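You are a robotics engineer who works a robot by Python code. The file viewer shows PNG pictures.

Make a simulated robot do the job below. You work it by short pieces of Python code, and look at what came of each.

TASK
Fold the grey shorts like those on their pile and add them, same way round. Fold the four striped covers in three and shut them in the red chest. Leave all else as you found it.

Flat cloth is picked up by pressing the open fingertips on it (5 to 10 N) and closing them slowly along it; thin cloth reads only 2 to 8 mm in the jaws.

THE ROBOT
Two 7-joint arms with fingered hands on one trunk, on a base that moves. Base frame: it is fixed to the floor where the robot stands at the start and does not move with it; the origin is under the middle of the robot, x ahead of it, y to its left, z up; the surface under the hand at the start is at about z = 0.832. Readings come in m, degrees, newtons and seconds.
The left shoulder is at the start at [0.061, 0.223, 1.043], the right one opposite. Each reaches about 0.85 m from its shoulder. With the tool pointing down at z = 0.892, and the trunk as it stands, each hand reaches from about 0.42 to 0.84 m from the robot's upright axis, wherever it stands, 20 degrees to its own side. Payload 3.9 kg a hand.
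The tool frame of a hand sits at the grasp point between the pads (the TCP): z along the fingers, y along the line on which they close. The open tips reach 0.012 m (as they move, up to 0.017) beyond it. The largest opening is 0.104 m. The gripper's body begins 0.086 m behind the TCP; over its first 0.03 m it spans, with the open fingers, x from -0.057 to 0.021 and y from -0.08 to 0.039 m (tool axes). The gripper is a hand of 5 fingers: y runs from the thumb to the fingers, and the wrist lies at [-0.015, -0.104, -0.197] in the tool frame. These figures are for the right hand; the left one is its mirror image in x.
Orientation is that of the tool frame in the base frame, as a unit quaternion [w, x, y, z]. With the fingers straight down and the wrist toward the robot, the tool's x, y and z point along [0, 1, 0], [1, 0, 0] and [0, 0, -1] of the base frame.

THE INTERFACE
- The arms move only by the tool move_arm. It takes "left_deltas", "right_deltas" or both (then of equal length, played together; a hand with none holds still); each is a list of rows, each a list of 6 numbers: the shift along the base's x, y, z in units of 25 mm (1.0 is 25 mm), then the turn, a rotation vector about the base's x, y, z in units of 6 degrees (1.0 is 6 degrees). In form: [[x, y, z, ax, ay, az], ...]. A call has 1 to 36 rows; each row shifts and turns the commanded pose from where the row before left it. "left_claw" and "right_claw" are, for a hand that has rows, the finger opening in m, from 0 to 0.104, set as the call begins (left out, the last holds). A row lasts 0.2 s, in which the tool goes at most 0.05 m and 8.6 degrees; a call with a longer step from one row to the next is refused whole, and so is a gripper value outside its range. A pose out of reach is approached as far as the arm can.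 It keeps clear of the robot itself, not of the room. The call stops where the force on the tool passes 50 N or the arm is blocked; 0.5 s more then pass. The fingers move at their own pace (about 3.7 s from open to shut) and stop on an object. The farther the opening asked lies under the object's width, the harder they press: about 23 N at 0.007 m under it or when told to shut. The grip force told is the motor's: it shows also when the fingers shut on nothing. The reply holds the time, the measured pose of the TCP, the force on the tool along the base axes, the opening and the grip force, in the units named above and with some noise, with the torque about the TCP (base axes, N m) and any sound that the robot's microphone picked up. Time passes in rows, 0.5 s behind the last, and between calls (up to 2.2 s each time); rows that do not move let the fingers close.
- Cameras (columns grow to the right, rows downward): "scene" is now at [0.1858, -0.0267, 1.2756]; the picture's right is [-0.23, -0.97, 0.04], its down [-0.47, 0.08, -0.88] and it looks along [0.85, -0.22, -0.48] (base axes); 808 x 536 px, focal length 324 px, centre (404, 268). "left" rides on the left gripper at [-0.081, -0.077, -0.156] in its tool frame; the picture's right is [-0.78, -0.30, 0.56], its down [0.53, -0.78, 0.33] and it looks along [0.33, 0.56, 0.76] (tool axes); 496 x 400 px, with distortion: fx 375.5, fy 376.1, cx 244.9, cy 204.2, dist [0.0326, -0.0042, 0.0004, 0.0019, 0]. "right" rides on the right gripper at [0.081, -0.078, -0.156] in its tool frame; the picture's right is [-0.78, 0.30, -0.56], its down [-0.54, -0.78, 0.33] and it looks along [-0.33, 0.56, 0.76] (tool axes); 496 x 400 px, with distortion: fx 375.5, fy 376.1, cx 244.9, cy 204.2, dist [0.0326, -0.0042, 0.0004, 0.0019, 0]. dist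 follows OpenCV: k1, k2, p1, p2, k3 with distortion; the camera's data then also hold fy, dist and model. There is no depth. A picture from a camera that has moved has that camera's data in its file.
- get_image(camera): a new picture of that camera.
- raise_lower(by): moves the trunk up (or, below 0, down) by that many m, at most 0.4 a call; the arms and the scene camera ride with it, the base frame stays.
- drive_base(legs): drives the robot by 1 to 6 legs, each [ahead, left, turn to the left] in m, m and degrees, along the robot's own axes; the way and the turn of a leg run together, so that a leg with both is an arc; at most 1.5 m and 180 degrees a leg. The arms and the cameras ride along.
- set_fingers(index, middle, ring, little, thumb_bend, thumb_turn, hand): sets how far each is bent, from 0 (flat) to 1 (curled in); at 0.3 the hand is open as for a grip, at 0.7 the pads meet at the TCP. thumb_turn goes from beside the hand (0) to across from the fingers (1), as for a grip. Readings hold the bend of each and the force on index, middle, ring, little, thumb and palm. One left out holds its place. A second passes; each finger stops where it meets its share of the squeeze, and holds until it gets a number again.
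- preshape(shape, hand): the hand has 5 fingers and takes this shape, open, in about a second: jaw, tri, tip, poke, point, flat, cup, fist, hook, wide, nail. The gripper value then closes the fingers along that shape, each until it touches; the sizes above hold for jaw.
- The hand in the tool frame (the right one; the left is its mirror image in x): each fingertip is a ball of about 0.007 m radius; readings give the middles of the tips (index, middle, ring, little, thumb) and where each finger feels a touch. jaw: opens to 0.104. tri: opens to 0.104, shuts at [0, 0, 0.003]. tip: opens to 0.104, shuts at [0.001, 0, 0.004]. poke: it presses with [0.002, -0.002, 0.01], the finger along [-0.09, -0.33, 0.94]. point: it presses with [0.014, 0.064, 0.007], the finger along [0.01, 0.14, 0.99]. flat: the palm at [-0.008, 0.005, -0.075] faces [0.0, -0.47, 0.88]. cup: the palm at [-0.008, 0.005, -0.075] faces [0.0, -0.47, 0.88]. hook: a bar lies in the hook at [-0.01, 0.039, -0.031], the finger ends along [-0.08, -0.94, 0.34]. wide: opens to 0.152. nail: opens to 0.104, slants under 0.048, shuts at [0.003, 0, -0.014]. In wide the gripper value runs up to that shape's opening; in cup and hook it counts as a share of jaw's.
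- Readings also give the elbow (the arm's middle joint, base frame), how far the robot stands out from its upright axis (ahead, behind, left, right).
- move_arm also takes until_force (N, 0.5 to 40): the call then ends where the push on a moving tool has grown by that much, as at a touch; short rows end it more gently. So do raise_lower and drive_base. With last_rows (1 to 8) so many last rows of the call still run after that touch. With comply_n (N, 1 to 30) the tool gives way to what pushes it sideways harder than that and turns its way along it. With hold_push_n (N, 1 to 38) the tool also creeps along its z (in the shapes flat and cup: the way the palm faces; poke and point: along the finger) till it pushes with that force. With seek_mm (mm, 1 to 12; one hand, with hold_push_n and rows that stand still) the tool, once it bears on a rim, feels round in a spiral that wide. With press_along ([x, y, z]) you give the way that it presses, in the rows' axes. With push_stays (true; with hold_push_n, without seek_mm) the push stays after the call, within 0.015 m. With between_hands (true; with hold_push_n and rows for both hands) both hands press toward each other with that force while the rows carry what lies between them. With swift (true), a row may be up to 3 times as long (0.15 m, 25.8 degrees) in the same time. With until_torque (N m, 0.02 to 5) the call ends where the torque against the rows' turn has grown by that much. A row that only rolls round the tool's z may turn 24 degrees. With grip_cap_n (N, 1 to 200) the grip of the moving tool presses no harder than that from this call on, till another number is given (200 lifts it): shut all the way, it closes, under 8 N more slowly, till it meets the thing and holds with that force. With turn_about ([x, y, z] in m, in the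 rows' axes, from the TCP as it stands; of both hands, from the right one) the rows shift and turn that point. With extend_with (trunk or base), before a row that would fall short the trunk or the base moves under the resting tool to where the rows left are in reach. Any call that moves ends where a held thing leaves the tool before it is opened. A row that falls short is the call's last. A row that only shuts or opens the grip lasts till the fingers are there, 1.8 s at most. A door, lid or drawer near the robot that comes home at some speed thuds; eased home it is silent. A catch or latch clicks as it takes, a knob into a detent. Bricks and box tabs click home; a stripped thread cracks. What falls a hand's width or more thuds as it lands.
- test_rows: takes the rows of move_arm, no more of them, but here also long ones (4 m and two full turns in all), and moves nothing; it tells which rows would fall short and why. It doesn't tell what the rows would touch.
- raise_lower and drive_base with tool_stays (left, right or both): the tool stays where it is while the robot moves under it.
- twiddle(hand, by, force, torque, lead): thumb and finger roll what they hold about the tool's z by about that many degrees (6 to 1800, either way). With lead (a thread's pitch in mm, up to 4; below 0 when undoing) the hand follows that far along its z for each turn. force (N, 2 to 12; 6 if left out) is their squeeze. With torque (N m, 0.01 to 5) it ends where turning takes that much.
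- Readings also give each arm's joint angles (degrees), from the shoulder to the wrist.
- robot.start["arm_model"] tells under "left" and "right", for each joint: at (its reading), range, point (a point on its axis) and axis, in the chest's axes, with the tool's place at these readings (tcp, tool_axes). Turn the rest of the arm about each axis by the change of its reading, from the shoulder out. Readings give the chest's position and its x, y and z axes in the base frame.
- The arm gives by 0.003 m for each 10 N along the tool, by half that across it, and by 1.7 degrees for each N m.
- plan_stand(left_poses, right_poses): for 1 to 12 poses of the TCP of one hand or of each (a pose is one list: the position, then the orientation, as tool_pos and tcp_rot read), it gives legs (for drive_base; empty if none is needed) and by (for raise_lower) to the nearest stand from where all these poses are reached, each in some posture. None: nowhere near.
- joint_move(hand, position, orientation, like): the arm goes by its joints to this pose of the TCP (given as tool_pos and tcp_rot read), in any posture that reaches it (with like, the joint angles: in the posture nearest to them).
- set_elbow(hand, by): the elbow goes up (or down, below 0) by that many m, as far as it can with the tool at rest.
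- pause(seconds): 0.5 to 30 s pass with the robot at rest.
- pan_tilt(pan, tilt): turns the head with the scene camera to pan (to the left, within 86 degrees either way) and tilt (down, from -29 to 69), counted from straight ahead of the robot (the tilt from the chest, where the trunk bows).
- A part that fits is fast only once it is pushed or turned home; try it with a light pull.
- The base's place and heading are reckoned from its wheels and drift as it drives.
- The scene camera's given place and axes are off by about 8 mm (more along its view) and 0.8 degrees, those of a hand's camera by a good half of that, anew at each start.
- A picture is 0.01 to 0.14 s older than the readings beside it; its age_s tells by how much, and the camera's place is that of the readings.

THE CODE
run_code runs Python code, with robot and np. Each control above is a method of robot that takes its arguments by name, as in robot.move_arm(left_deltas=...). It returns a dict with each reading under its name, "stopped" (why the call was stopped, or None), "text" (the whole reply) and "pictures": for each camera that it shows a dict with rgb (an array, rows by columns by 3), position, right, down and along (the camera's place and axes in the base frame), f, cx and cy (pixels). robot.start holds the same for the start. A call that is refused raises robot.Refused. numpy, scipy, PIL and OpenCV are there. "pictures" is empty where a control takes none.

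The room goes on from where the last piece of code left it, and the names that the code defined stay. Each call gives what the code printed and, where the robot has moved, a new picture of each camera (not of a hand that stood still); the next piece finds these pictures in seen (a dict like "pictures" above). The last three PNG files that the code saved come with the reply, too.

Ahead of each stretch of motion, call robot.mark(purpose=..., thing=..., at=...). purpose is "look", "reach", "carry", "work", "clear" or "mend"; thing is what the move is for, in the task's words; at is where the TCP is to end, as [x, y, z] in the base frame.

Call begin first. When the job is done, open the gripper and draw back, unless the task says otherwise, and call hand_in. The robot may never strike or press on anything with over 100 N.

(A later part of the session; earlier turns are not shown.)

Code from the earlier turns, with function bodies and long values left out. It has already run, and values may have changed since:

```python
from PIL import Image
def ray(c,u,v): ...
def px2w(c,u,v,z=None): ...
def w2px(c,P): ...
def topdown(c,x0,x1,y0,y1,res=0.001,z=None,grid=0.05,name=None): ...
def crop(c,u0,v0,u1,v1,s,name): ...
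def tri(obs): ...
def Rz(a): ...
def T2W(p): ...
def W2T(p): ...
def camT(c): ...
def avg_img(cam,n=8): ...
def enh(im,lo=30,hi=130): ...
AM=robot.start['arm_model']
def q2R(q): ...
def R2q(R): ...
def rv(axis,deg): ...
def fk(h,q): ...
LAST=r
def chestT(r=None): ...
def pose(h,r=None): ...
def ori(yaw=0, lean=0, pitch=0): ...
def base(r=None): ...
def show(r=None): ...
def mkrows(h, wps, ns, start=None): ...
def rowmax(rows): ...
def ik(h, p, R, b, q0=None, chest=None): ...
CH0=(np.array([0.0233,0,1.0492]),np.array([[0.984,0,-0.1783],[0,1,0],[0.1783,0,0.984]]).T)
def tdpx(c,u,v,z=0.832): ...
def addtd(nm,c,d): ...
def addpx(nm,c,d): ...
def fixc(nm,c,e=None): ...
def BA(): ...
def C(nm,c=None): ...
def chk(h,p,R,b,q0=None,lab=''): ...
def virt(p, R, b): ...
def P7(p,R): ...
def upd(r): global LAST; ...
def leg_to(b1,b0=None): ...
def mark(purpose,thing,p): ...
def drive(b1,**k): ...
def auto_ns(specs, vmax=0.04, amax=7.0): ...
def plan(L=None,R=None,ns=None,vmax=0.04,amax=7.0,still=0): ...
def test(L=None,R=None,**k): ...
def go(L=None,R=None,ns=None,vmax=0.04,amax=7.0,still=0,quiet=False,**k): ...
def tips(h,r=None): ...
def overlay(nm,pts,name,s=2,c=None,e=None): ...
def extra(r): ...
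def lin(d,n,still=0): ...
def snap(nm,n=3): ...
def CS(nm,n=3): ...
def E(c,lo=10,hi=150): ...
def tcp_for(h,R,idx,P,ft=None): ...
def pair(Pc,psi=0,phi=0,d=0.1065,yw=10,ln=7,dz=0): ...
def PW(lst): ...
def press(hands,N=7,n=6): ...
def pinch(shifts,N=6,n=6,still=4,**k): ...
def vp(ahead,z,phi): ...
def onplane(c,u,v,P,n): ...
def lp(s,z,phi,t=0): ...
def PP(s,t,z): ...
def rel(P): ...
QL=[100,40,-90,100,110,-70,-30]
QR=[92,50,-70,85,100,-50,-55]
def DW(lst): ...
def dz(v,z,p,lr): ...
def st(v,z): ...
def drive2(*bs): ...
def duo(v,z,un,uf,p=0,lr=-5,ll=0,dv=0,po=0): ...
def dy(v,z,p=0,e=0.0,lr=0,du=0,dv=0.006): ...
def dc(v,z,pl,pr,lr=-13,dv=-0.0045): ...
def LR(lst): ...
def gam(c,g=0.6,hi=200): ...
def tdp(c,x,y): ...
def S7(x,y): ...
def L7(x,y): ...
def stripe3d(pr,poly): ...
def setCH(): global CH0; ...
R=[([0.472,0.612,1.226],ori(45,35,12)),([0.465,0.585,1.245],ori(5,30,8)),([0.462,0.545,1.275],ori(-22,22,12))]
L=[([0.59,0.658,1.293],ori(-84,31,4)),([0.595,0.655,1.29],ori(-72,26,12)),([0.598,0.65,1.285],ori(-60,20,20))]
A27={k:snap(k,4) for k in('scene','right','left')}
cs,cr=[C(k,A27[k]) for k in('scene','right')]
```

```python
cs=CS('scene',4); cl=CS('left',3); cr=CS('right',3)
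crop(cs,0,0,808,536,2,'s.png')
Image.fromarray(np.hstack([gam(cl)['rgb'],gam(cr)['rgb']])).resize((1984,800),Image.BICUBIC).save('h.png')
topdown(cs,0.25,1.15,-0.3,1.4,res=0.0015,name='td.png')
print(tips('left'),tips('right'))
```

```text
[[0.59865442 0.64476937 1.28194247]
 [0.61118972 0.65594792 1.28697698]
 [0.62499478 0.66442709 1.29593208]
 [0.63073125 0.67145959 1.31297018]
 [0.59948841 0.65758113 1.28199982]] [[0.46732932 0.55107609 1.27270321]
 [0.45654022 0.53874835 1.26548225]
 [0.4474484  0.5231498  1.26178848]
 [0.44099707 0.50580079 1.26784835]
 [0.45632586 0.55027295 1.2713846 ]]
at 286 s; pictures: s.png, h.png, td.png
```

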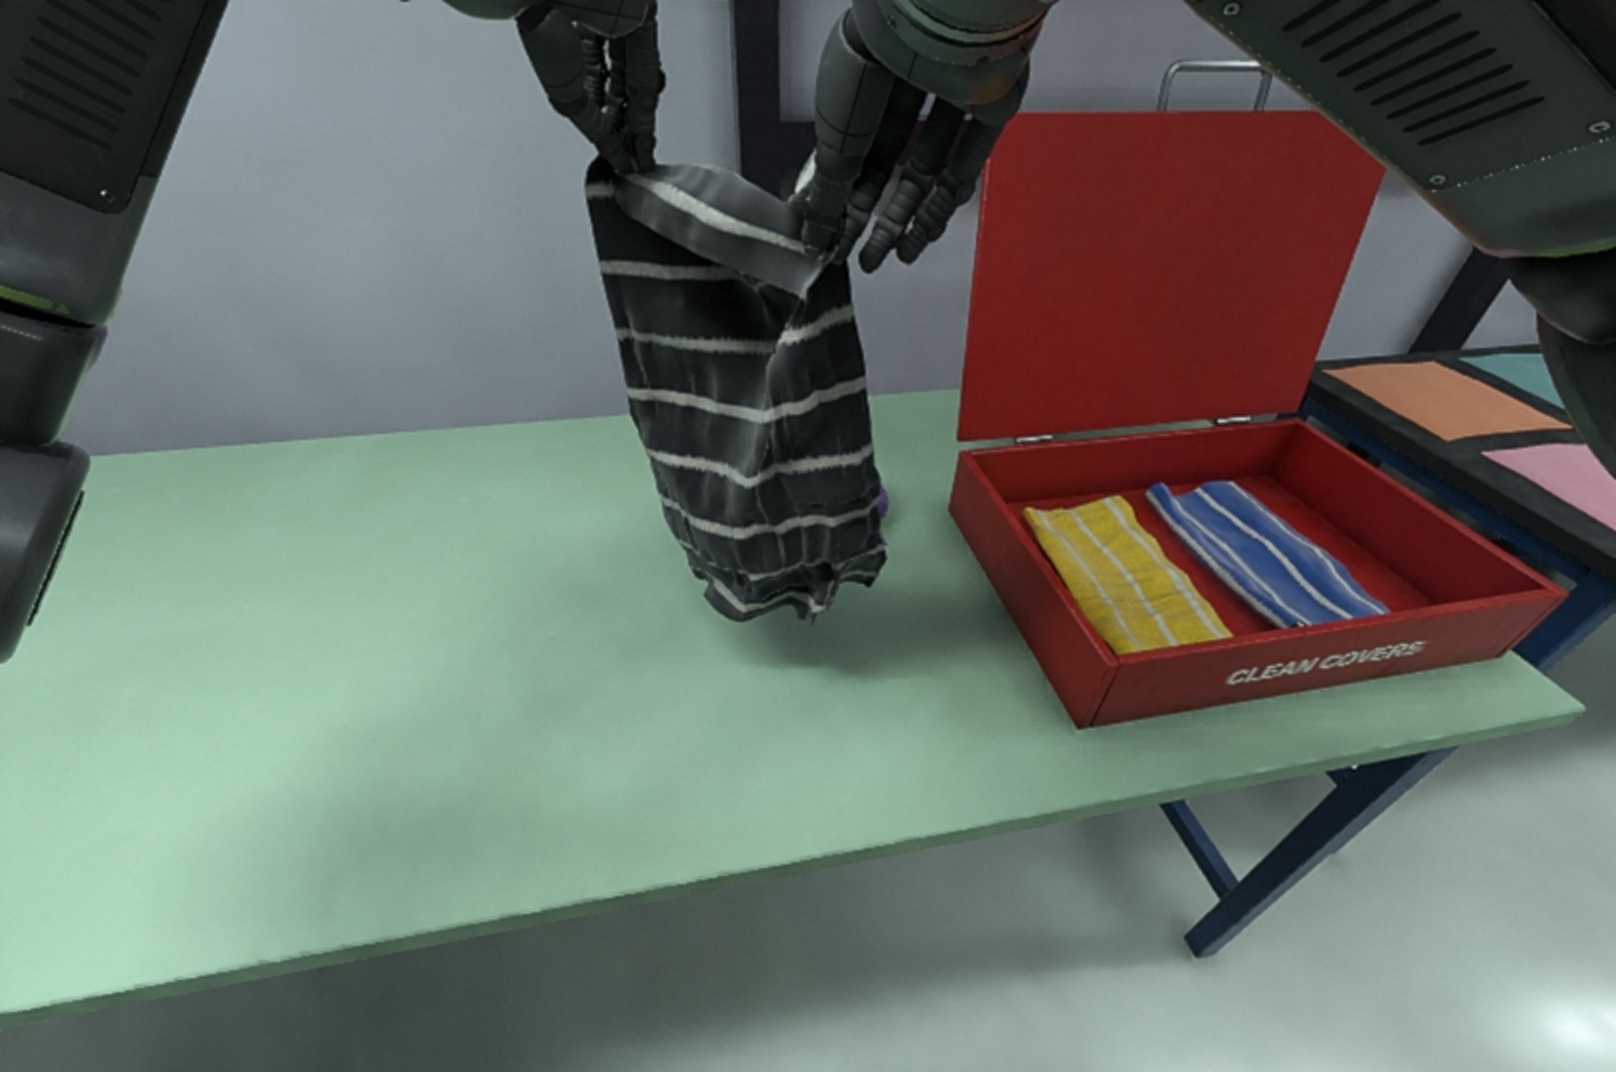

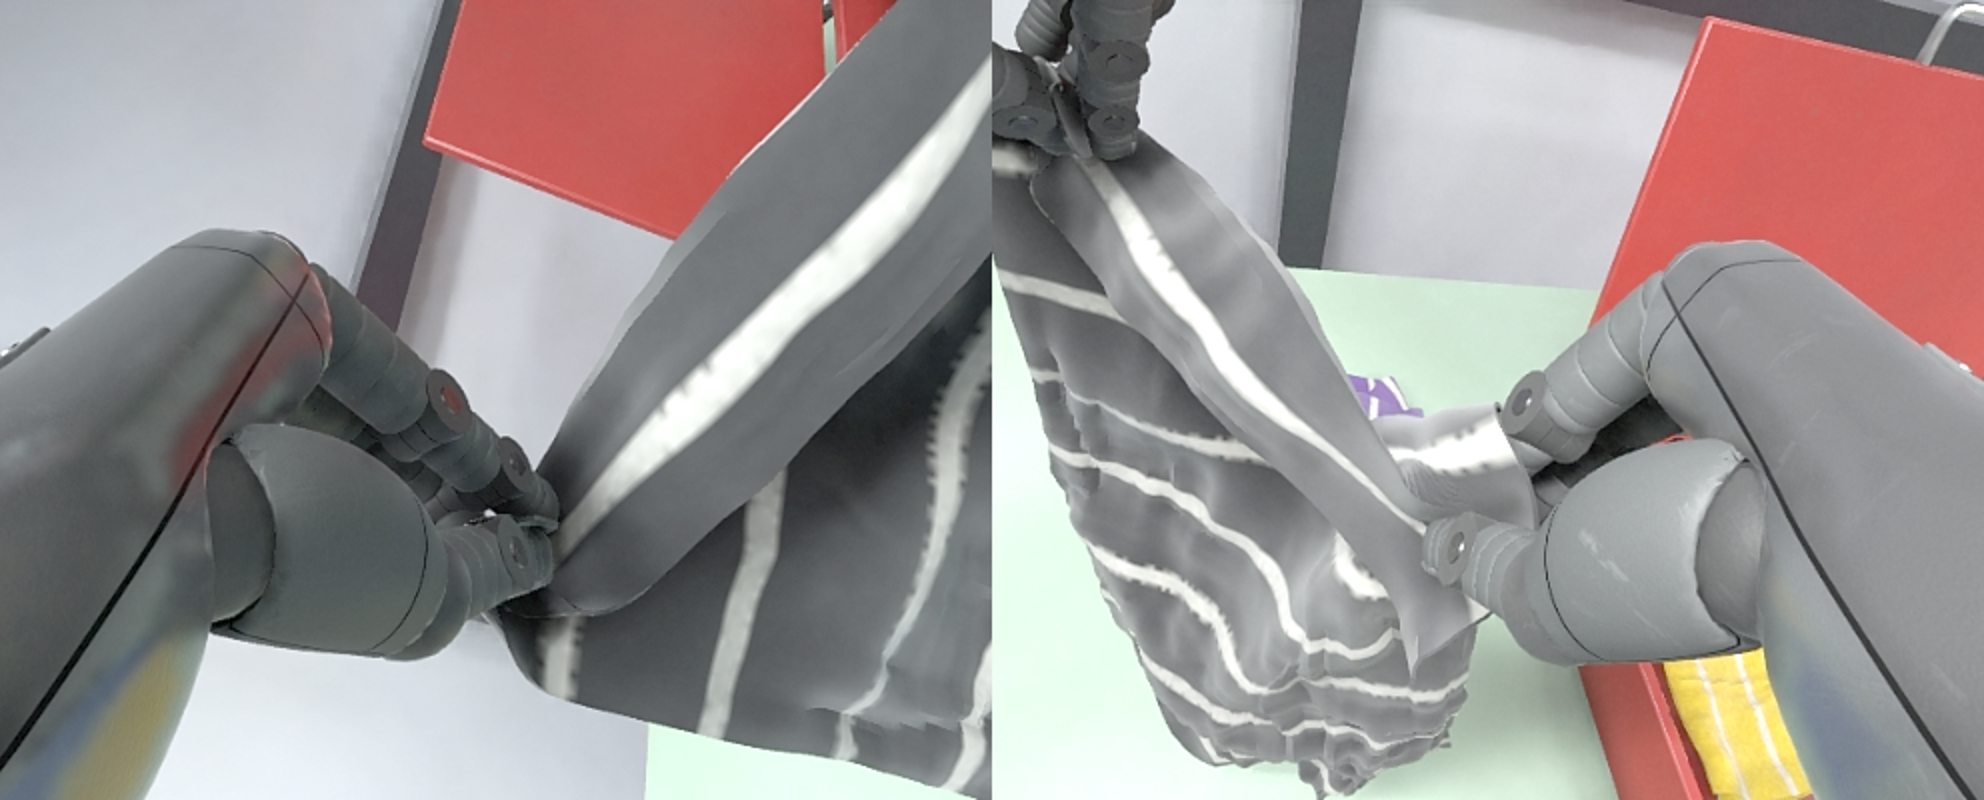

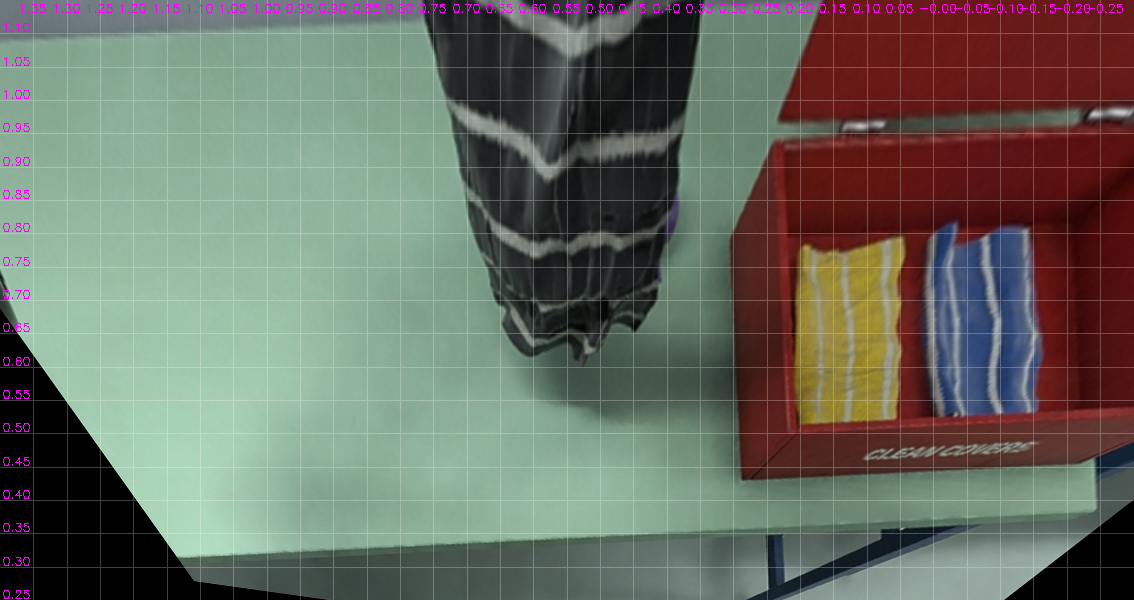

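```python
crop(gam(cs,0.7,220),270,50,470,330,5,'s.png')
crop(gam(cr,0.9,200),0,30,300,400,4,'h.png')
crop(gam(cl,0.9,200),200,0,496,400,3,'l.png')
print(cs['position'],cr['position'],cl['position'])
```

```text
[0.1015056  0.60927347 1.36734566] [0.36107429 0.60731969 1.42882575] [0.43651879 0.70356664 1.37260822]
at 286 s; pictures: s.png, h.png, l.png
```

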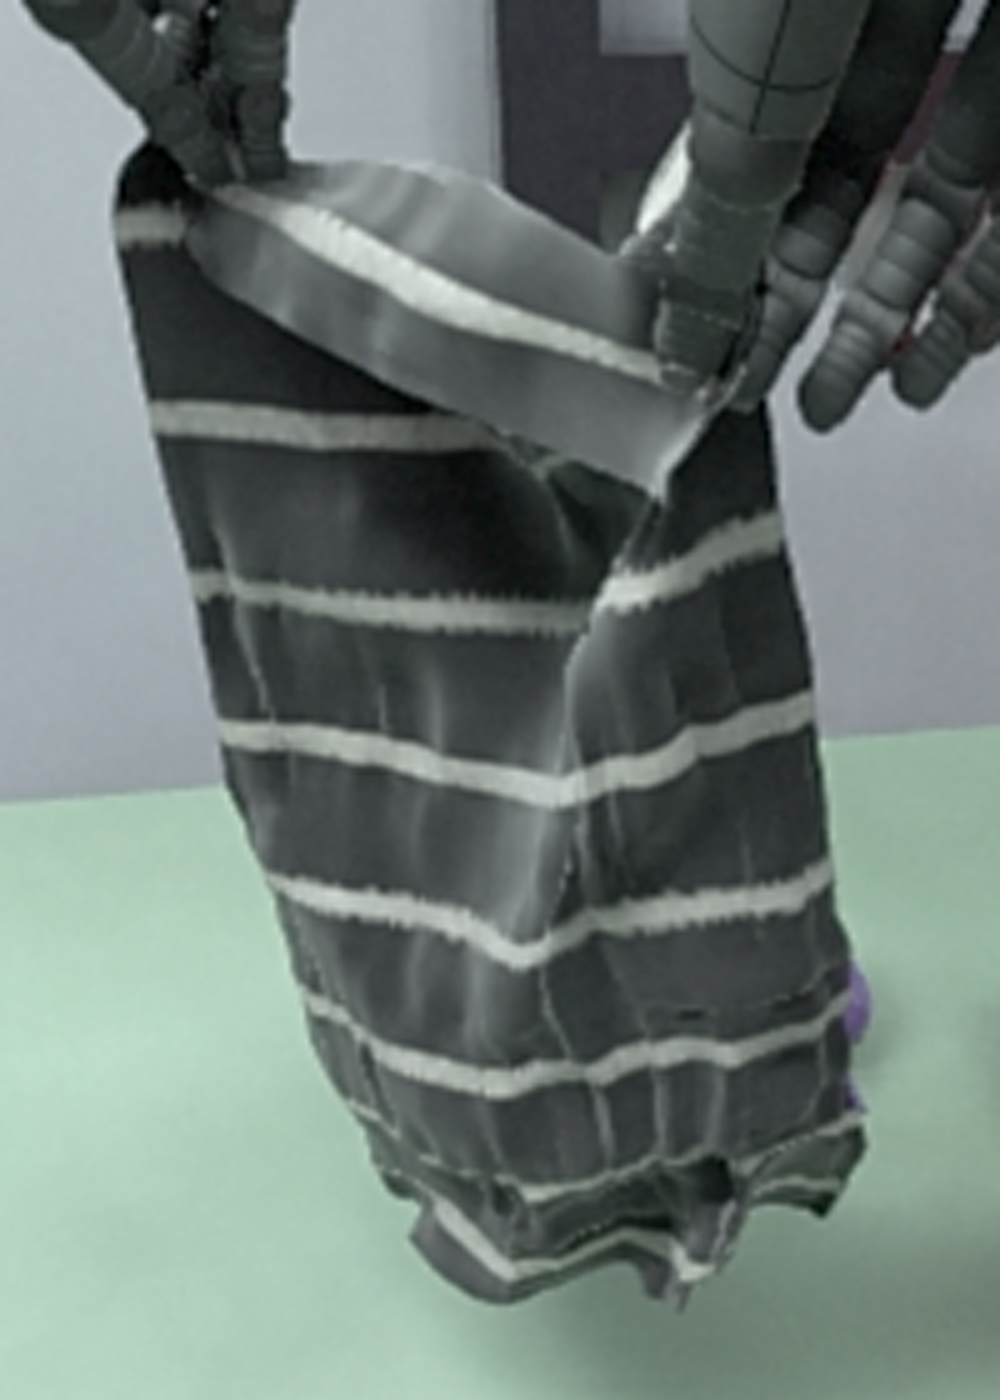

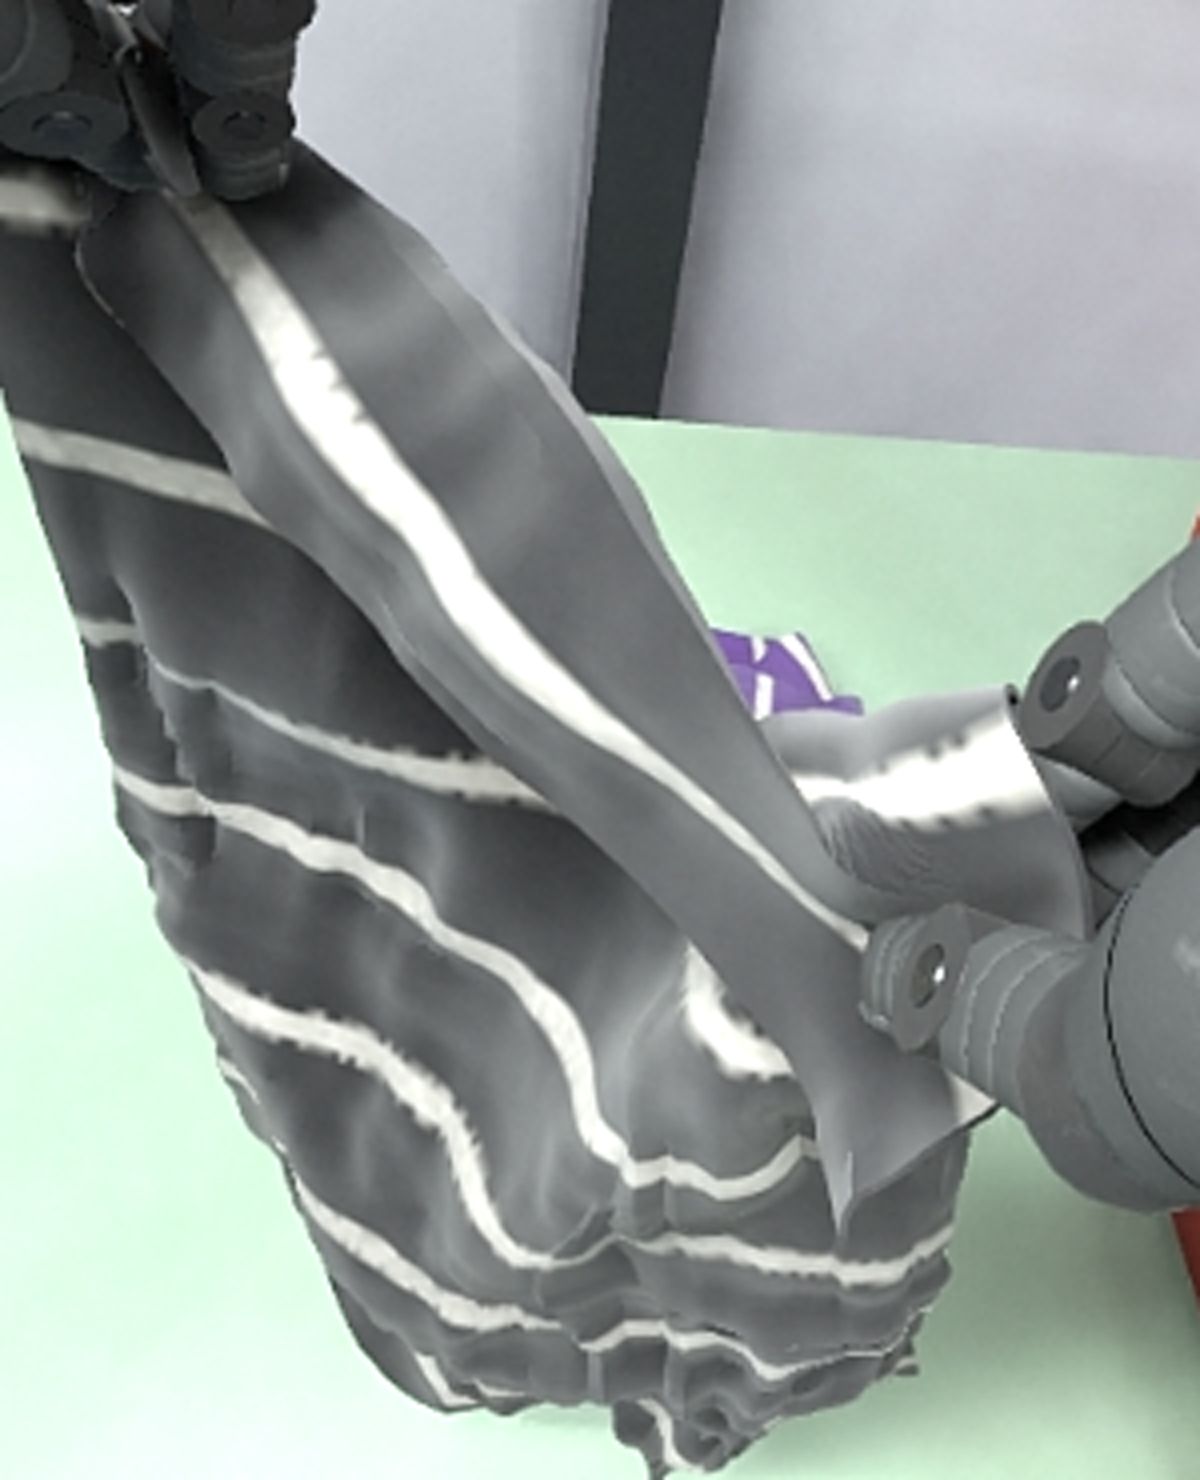

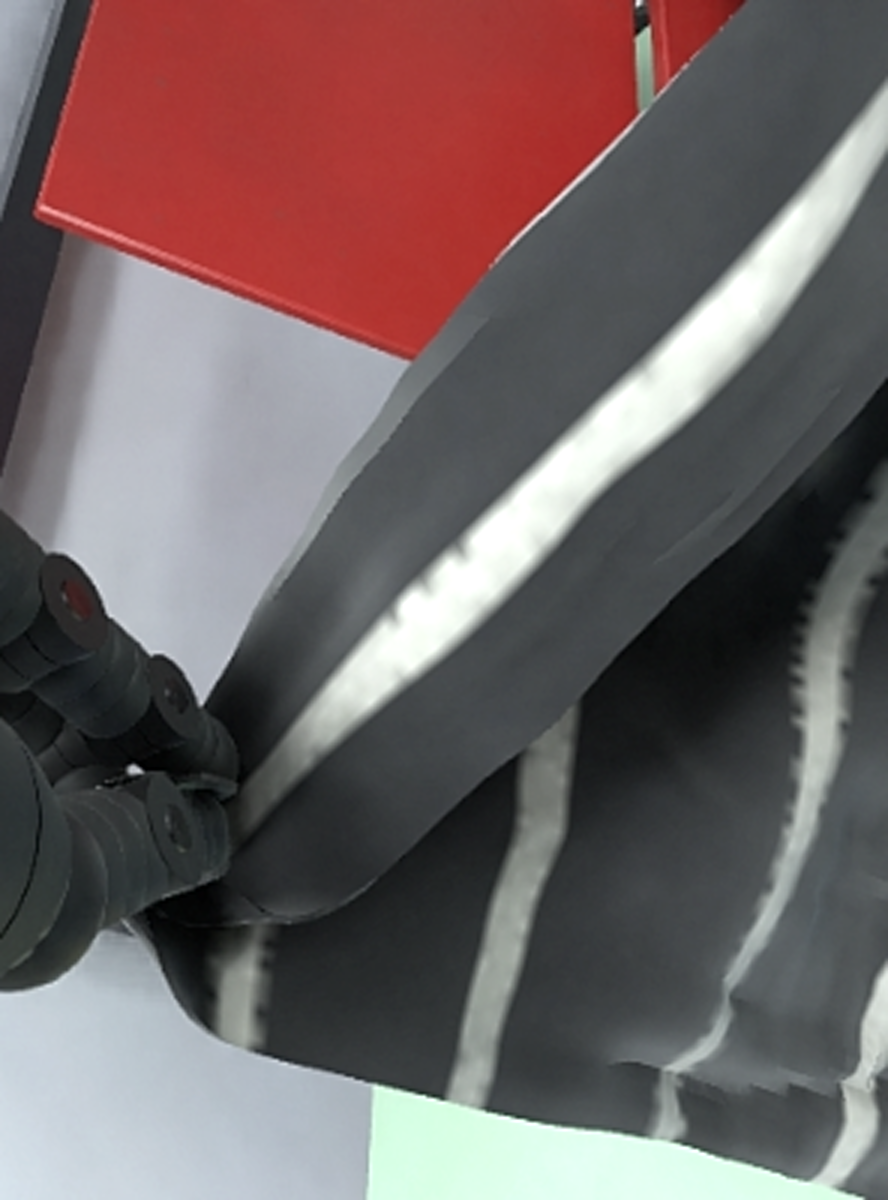

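```python
S=lambda x,y:(cs,x/5+270-0.4,y/5+50-0.4); Rr=lambda x,y:(cr,x/4-0.4,y/4+30-0.4)
for lab,a,b in [('s3 L',(152,415),(15,440)),('s4 L',(192,583),(80,630)),('s5 L',(218,735),(118,780)),('s5 ridge',(560,793),(625,1170)),('s5 R',(815,705),(810,1145)),
 ('s6 L',(268,880),(185,970)),('s6 ridge',(525,955),(535,1262)),('s6 R',(830,873),(950,1240)),('s7 L',(305,1000),(222,1065)),('s7 R',(848,1003),(925,1320)),('spike',(690,1275),(680,1465)),('corner',(660,497),(843,1240))]:
    P,e=tri([S(*a),Rr(*b)]); print(lab,np.round(P,3),e)
```

```text
s3 L [0.604 0.686 1.218] [array([0.7, 0.2]), array([-1.5, -0.3])]
s4 L [0.604 0.683 1.167] [array([0.9, 0.1]), array([-1.9, -0.2])]
s5 L [0.607 0.683 1.115] [array([1.2, 0.1]), array([-2.4, -0.2])]
s5 ridge [0.486 0.578 1.154] [array([ 2.5, -0.4]), array([-4.7,  0.5])]
s5 R [0.476 0.531 1.179] [array([-11.2,   1.5]), array([19.8,  0.4])]
s6 L [0.58  0.67  1.074] [array([1.8, 0. ]), array([-3.5,  0. ])]
s6 ridge [0.492 0.59  1.098] [array([ 1.8, -0.2]), array([-3.4,  0.4])]
s6 R [0.477 0.507 1.129] [array([ 0.8, -0.2]), array([-1.5,  0.2])]
s7 L [0.582 0.666 1.022] [array([ 1.3, -0. ]), array([-2.3,  0.1])]
s7 R [0.477 0.499 1.083] [array([-0.1,  0. ]), array([ 0.1, -0. ])]
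spike [0.484 0.541 0.967] [array([ 0.7, -0.1]), array([-1.2,  0.2])]
corner [0.431 0.562 1.251] [array([ 1.2, -0.3]), array([-2.7,  0.3])]
at 286 s; pictures: none, as the robot has not moved
```

```python
print(AM['left']['range'],AM['right']['range'])
def path_err(h,wps,b,q0,verb=False):
    q=np.array(q0,float); worst=0; out=[]
    for p,R in wps:
        q,e,a,pts=ik(h,p,R,b,q); worst=max(worst,e+a*0.002); out.append((q,e,a,pts))
        if verb: print('  ',h,np.round(p,3),np.round(q),'err %.3f %.1f'%(e,a),'elb',np.round(pts[3],2),'wr',np.round(pts[5],2))
    return worst,out
qL=LAST['left_joint angles']; qR=LAST['right_joint angles']
prof=[(0.60,1.20),(0.72,1.10),(0.86,0.98),(0.98,0.885),(1.05,0.84)]
for b in [(0.0,0.8,-20),(0.0,0.9,-20),(0.0,0.9,-10),(0.0,1.0,-20),(0.0,1.0,-30),(-0.04,1.0,-20),(0.03,1.05,-30)]:
    for yr in(-45,-30):
        wl=[([0.615,v,z],ori(-85,10*(z-0.84)/0.36,20*(z-0.84)/0.36)) for v,z in prof]
        wr=[([0.445,v,z],ori(yr,15,10*(z-0.84)/0.36)) for v,z in prof]
        el,ol=path_err('left',wl,b,qL); er,orr=path_err('right',wr,b,qR)
        print(b,yr,'L',np.round([o[1]+o[2]*0.002 for o in ol],3),'R',np.round([o[1]+o[2]*0.002 for o in orr],3))
```

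```text
[[-66.0, 170.0], [-23.0, 147.0], [-147.0, 147.0], [2.0, 144.0], [-164.0, 164.0], [-115.0, 115.0], [-172.0, 172.0]] [[-66.0, 170.0], [-23.0, 147.0], [-147.0, 147.0], [2.0, 144.0], [-164.0, 164.0], [-115.0, 115.0], [-172.0, 172.0]]
(0.0, 0.8, -20) -45 L [0. 0. 0. 0. 0.] R [0.    0.    0.    0.08  0.132]
(0.0, 0.8, -20) -30 L [0. 0. 0. 0. 0.] R [0.    0.    0.    0.053 0.106]
(0.0, 0.9, -20) -45 L [0. 0. 0. 0. 0.] R [0.    0.    0.    0.    0.051]
(0.0, 0.9, -20) -30 L [0. 0. 0. 0. 0.] R [0.    0.    0.    0.    0.025]
(0.0, 0.9, -10) -45 L [0.024 0.032 0.066 0.066 0.056] R [0.   0.   0.   0.   0.01]
(0.0, 0.9, -10) -30 L [0.024 0.032 0.066 0.066 0.056] R [0. 0. 0. 0. 0.]
(0.0, 1.0, -20) -45 L [0.043 0.    0.    0.    0.   ] R [0. 0. 0. 0. 0.]
(0.0, 1.0, -20) -30 L [0.043 0.    0.    0.    0.   ] R [0. 0. 0. 0. 0.]
(0.0, 1.0, -30) -45 L [0.011 0.056 0.106 0.118 0.113] R [0.    0.    0.    0.    0.012]
(0.0, 1.0, -30) -30 L [0.011 0.056 0.106 0.118 0.113] R [0. 0. 0. 0. 0.]
(-0.04, 1.0, -20) -45 L [0.068 0.004 0.043 0.055 0.053] R [0. 0. 0. 0. 0.]
(-0.04, 1.0, -20) -30 L [0.068 0.004 0.043 0.055 0.053] R [0. 0. 0. 0. 0.]
(0.03, 1.05, -30) -45 L [0.023 0.051 0.111 0.132 0.133] R [0. 0. 0. 0. 0.]
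(0.03, 1.05, -30) -30 L [0.023 0.051 0.111 0.132 0.133] R [0. 0. 0. 0. 0.]
at 286 s; pictures: none, as the robot has not moved
```

```python
print(QL,QR,CH0)
for b in [(0.0,0.93,-15)]:
    wl=[([0.615,v,z],ori(-85,10*(z-0.84)/0.36,20*(z-0.84)/0.36)) for v,z in prof]
    wr=[([0.445,v,z],ori(-35,15,10*(z-0.84)/0.36)) for v,z in prof]
    path_err('left',wl,b,qL,True); path_err('left',wl[::-1],b,QL,True); path_err('right',wr,b,qR,True)
```

```text
[100, 40, -90, 100, 110, -70, -30] [92, 50, -70, 85, 100, -50, -55] (array([-0.00796679,  0.00292408,  1.1543    ]), array([[ 9.98371614e-01,  2.39610295e-03,  5.70355500e-02],
       [-2.41872645e-03,  1.00002675e+00,  8.03765447e-04],
       [-5.71000000e-02, -1.00000000e-03,  9.98400000e-01]]))
   left [0.615 0.6   1.2  ] [110. -18. -69.   7. 112. -60. -53.] err 0.017 2.3 elb [0.34 0.95 1.25] wr [0.57 0.78 1.34]
   left [0.615 0.72  1.1  ] [103. -12. -13.   4.  55. -74. -62.] err 0.029 4.1 elb [0.37 0.99 1.23] wr [0.63 0.85 1.28]
   left [0.615 0.86  0.98 ] [ 93.  -3.  52.   4. -11. -84. -75.] err 0.059 8.4 elb [0.41 1.06 1.17] wr [0.7  0.97 1.17]
   left [0.615 0.98  0.885] [ 85.   8.  75.   4. -34. -87. -88.] err 0.062 8.9 elb [0.41 1.12 1.11] wr [0.71 1.09 1.07]
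   left [0.615 1.05  0.84 ] [ 80.  14.  80.   4. -39. -88. -95.] err 0.056 8.0 elb [0.41 1.16 1.09] wr [0.71 1.16 1.02]
   left [0.615 1.05  0.84 ] [ 73.  48. -77.  68. 110. -62. -61.] err 0.000 0.0 elb [0.36 1.31 1.08] wr [0.62 1.16 1.04]
   left [0.615 0.98  0.885] [ 74.  43. -71.  72. 103. -63. -51.] err 0.000 0.0 elb [0.38 1.28 1.08] wr [0.62 1.09 1.08]
   left [0.615 0.86  0.98 ] [ 82.  30. -68.  70.  98. -63. -38.] err 0.000 0.0 elb [0.41 1.21 1.1 ] wr [0.61 0.99 1.16]
   left [0.615 0.72  1.1  ] [ 94.   9. -65.  51.  96. -63. -36.] err 0.000 0.0 elb [0.41 1.09 1.17] wr [0.6  0.87 1.27]
   left [0.615 0.6   1.2  ] [111. -18. -75.   7. 118. -59. -53.] err 0.017 2.3 elb [0.34 0.95 1.25] wr [0.57 0.78 1.34]
   right [0.445 0.6   1.2  ] [117.  50. -80. 109.  70. -91.  82.] err 0.000 0.0 elb [0.11 0.43 1.25] wr [0.3  0.63 1.37]
   right [0.445 0.72  1.1  ] [115.  37. -91. 119.  65. -90. 108.] err 0.000 0.0 elb [0.17 0.47 1.26] wr [0.3  0.74 1.27]
   right [0.445 0.86  0.98 ] [ 105.   12. -100.  114.   56.  -91.  130.] err 0.000 0.0 elb [0.27 0.58 1.22] wr [0.31 0.88 1.16]
   right [0.445 0.98  0.885] [  89.   -8. -101.   96.   46.  -93.  133.] err 0.000 0.0 elb [0.3  0.69 1.12] wr [0.32 0.99 1.07]
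   right [0.445 1.05  0.84 ] [ 75. -19. -98.  80.  35. -94. 126.] err 0.000 0.0 elb [0.28 0.76 1.06] wr [0.32 1.06 1.03]
at 286 s; pictures: none, as the robot has not moved
```

```python
def poff(h):
    p,R=pose(h); t=tips(h); return R.T@((t[0]+t[4])/2-p)
oL,oR=poff('left'),poff('right'); print(oL,oR)
def pp(c,ang,d,RL,RR,dz=0.0):
    e=np.array([np.cos(np.radians(ang)),np.sin(np.radians(ang)),0]); c=np.array(c,float)
    return (c+e*d/2+[0,0,dz]-RL@oL,RL),(c-e*d/2-[0,0,dz]-RR@oR,RR)
W1=[pp((0.527,0.585,1.255),24,0.164,ori(-70,17,17),ori(-28,20,11),0.006),
    pp((0.52,0.572,1.215),6,0.163,ori(-84,12,14),ori(-36,17,10),0.008),
    pp((0.517,0.595,1.16),0,0.163,ori(-88,9,11),ori(-38,15,8),0.008),
    pp((0.517,0.67,1.065),0,0.163,ori(-88,6,8),ori(-36,15,6),0.005)]
b=base()
path_err('left',[w[0] for w in W1],b,qL,True); path_err('right',[w[1] for w in W1],b,qR,True)
test(**LR(W1),ns=[3,3,3,5])
W2=[pp((0.517,0.745,0.945),0,0.163,ori(-88,3,8),ori(-33,15,4),0.0),pp((0.517,0.80,0.87),0,0.163,ori(-88,0,8),ori(-30,15,2),0.0),pp((0.517,0.825,0.838),0,0.163,ori(-88,0,8),ori(-30,15,0),0.0)]
path_err('left',[w[0] for w in W2],b,QL,True); path_err('right',[w[1] for w in W2],b,[105,12,-100,114,56,-91,130],True)
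test(**LR(W1+W2),ns=[3,3,3,5,4,3,2]);
```

```text
[-0.0037 -0.0022  0.0031] [0.00395 0.0019  0.00325]
   left [0.605 0.618 1.266] [104.  16. -49.  58.  86. -77. -32.] err 0.000 0.0 elb [0.34 0.9  1.22] wr [0.52 0.76 1.42]
   left [0.604 0.579 1.227] [105.   7. -51.  39.  96. -82. -49.] err 0.000 0.0 elb [0.34 0.85 1.23] wr [0.57 0.73 1.39]
   left [0.602 0.594 1.172] [101.  10. -56.  42. 101. -83. -53.] err 0.000 0.0 elb [0.35 0.86 1.21] wr [0.58 0.73 1.35]
   left [0.602 0.668 1.074] [ 90.  22. -59.  54. 103. -82. -55.] err 0.000 0.0 elb [0.34 0.93 1.15] wr [0.59 0.8  1.26]
   right [0.448 0.549 1.25 ] [131.  25. -85. 104.  77. -97. 109.] err 0.000 0.0 elb [0.22 0.26 1.34] wr [0.29 0.55 1.41]
   right [0.434 0.561 1.209] [137.  20. -96. 106.  83. -97. 121.] err 0.000 0.0 elb [0.22 0.29 1.37] wr [0.28 0.59 1.37]
   right [0.431 0.593 1.154] [ 135.   13. -101.  106.   85.  -94.  129.] err 0.000 0.0 elb [0.23 0.33 1.37] wr [0.29 0.63 1.32]
   right [0.431 0.668 1.062] [ 125.    0. -104.  103.   78.  -91.  138.] err 0.000 0.0 elb [0.28 0.4  1.32] wr [0.29 0.69 1.24]
TEST every row is in reach
left fingertips at the last pose, as now bent (base frame): [[0.802, 0.392, 1.07], [0.82, 0.39, 1.071], [0.836, 0.384, 1.076], [0.847, 0.38, 1.091], [0.812, 0.4, 1.07]]
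right fingertips at the last pose, as now bent (base frame): [[0.659, 0.456, 1.06], [0.642, 0.453, 1.056], [0.625, 0.445, 1.055], [0.611, 0.434, 1.063], [0.649, 0.462, 1.06]]
   left [0.602 0.743 0.949] [ 83.  31. -71.  54. 114. -74. -69.] err 0.000 0.0 elb [0.32 0.98 1.1 ] wr [0.6  0.87 1.13]
   left [0.602 0.798 0.873] [ 75.  30. -64.  42. 111. -79. -81.] err 0.000 0.0 elb [0.31 0.98 1.07] wr [0.61 0.93 1.05]
   left [0.602 0.823 0.841] [ 72.  29. -59.  35. 108. -81. -87.] err 0.000 0.0 elb [0.31 0.97 1.05] wr [0.61 0.95 1.02]
   right [0.431 0.742 0.947] [ 101.  -11. -101.   92.   58.  -96.  138.] err 0.000 0.0 elb [0.31 0.46 1.19] wr [0.3  0.75 1.13]
   right [0.431 0.797 0.872] [  85.  -18. -100.   79.   44.  -94.  131.] err 0.000 0.0 elb [0.3 0.5 1.1] wr [0.3  0.8  1.06]
   right [0.432 0.822 0.84 ] [ 72. -21. -92.  70.  30. -95. 122.] err 0.000 0.0 elb [0.28 0.52 1.04] wr [0.31 0.82 1.03]
TEST every row is in reach
left fingertips at the last pose, as now bent (base frame): [[0.86, 0.536, 0.838], [0.878, 0.533, 0.837], [0.894, 0.528, 0.841], [0.907, 0.523, 0.854], [0.87, 0.544, 0.837]]
right fingertips at the last pose, as now bent (base frame): [[0.717, 0.601, 0.837], [0.7, 0.595, 0.834], [0.685, 0.586, 0.833], [0.673, 0.572, 0.841], [0.707, 0.605, 0.839]]
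at 286 s; pictures: scene
```

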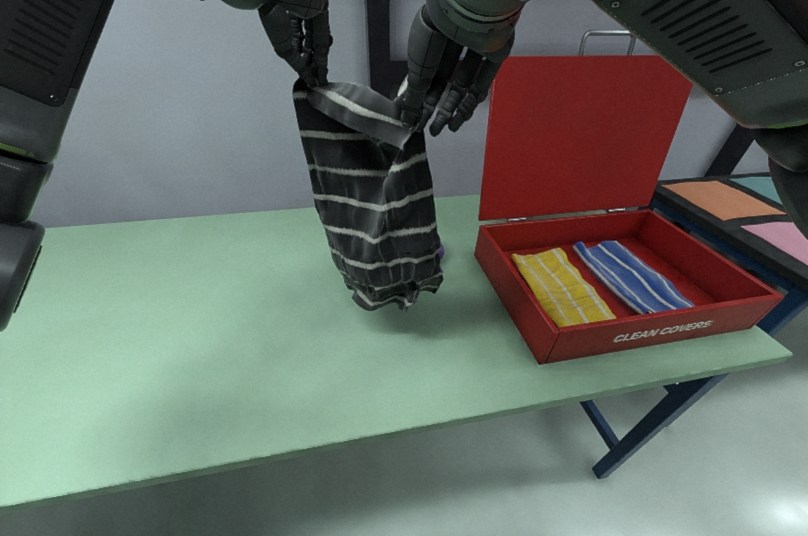

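```python
mark('work','black striped cover',W1[-1][0][0])
r=go(**LR(W1),ns=[3,4,3,5])
cs=CS('scene',3); crop(gam(cs,0.7,220),220,100,560,400,4,'s.png')
```

```text
t 290.3 stopped None base [-0.022  0.62  -3.8  ]
  left [0.6032 0.6693 1.0742] y [ 0.02 -0.99  0.14] z [ 0.11 -0.13 -0.98] F [-1.7 -0.4 -0.2] w 0.0 gf 22.9 ff [0.0, 0.0, 0.0, 0.0, 0.0, 0.0] elb [0.34 0.91 1.12] q [85.2, 18.2, -44.0, 54.0, 90.1, -88.4, -54.7]
  right [0.4298 0.6682 1.0622] y [ 0.79 -0.61  0.09] z [ 0.23  0.15 -0.96] F [1.7 0.1 0. ] w 0.0 gf 23.3 ff [0.0, 0.0, 0.0, 0.1, 0.1, 0.0] elb [0.28 0.39 1.31] q [121.4, 0.6, -100.1, 102.5, 75.5, -94.7, 137.5]
  >> ["left joints allow a turn about the tool's z of: [20.0, -180.0]", "right joints allow a turn about the tool's z of: [70.0, -100.0]"]
at 290 s; pictures: scene, right, left, s.png
```

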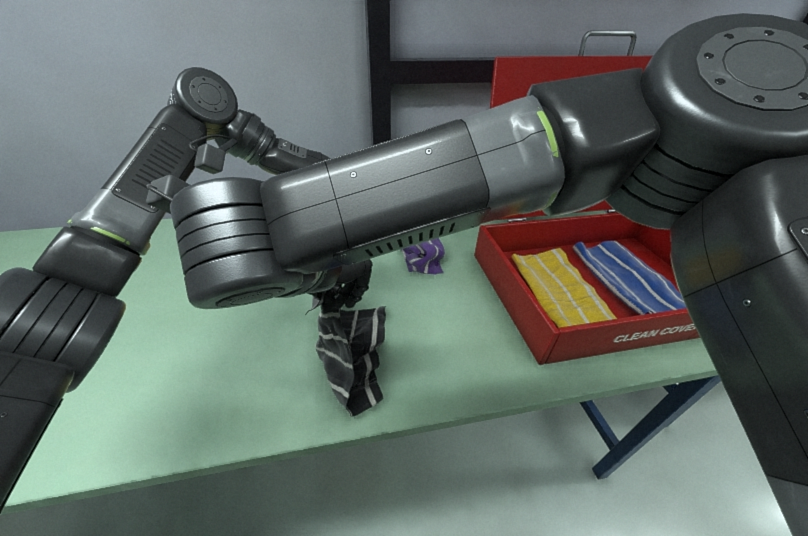

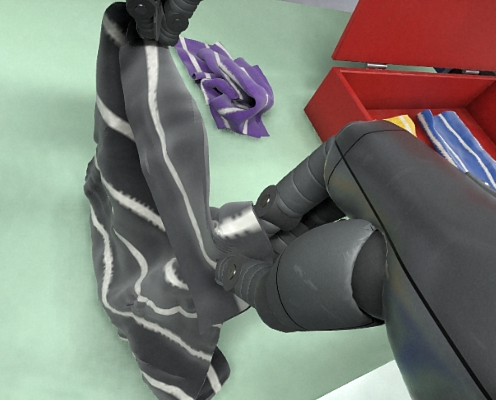

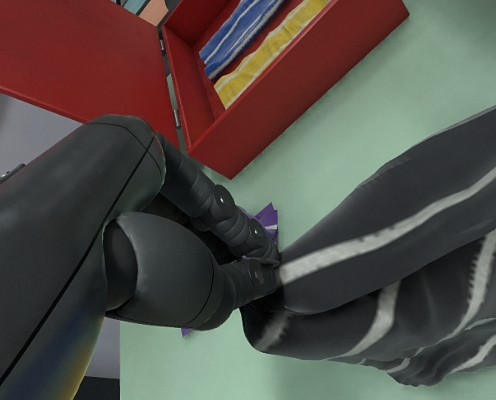

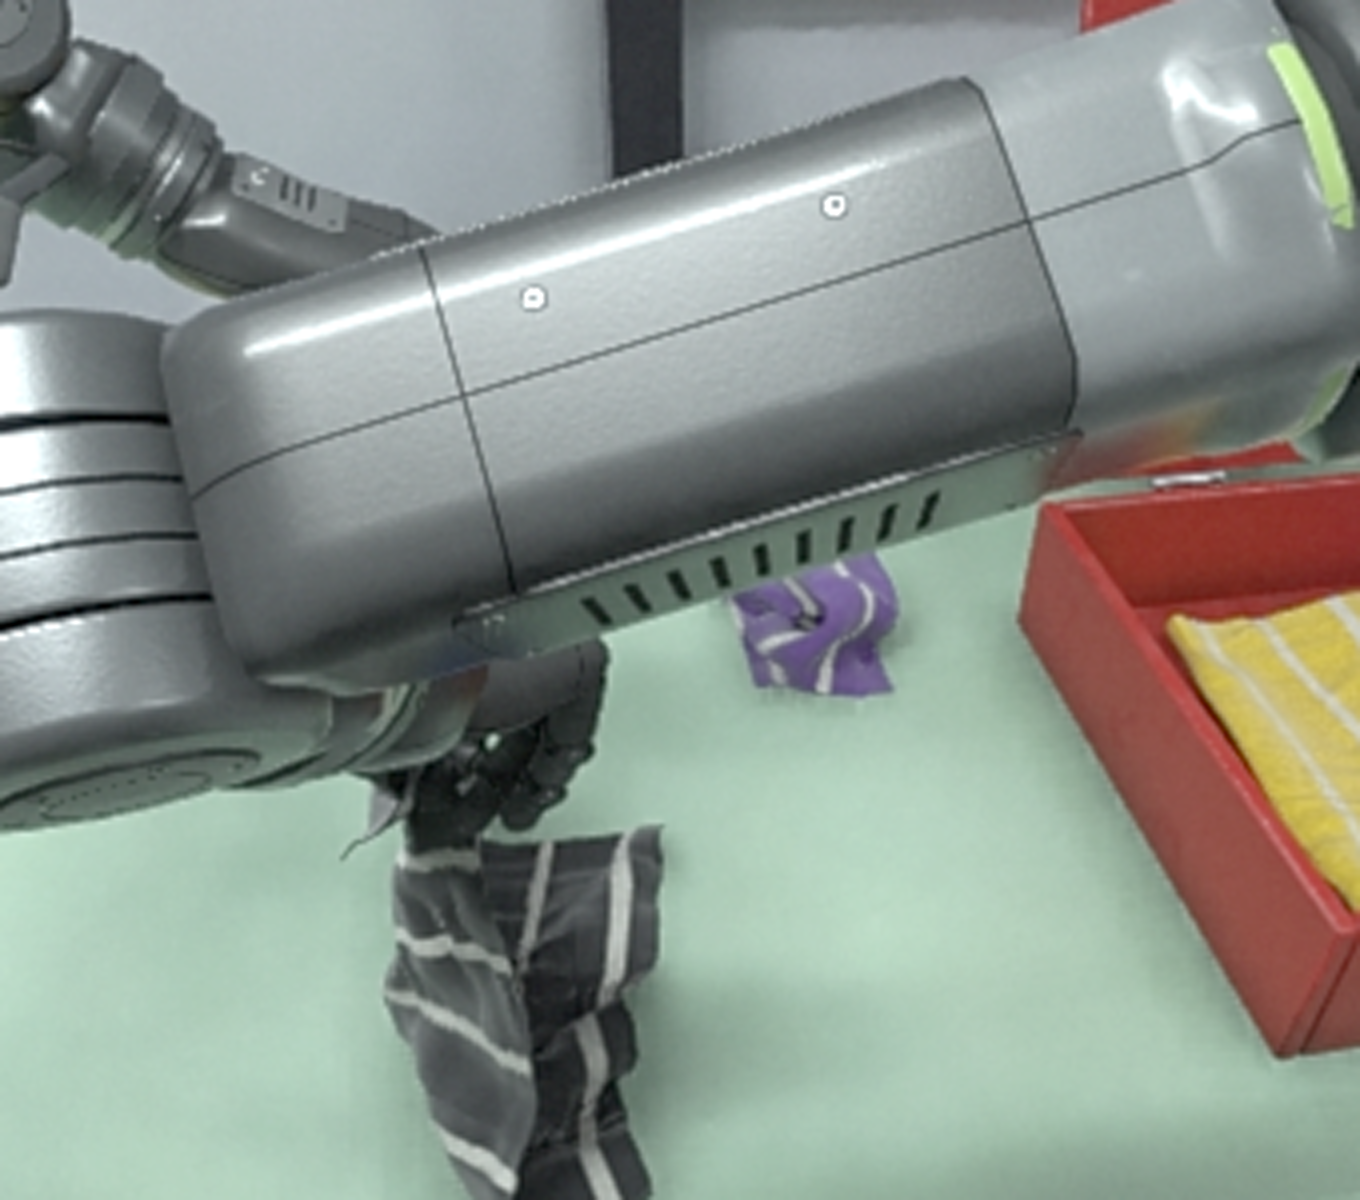

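```python
crop(gam(cs,0.6,200),290,270,410,430,7,'s.png')
cr=CS('right',3); crop(gam(cr,0.7,200),50,0,330,400,3,'h.png')
topdown(gam(cs,0.7,220),0.3,0.8,0.4,0.9,res=0.0006,name='td.png');
```

```text
at 290 s; pictures: s.png, h.png, td.png
```

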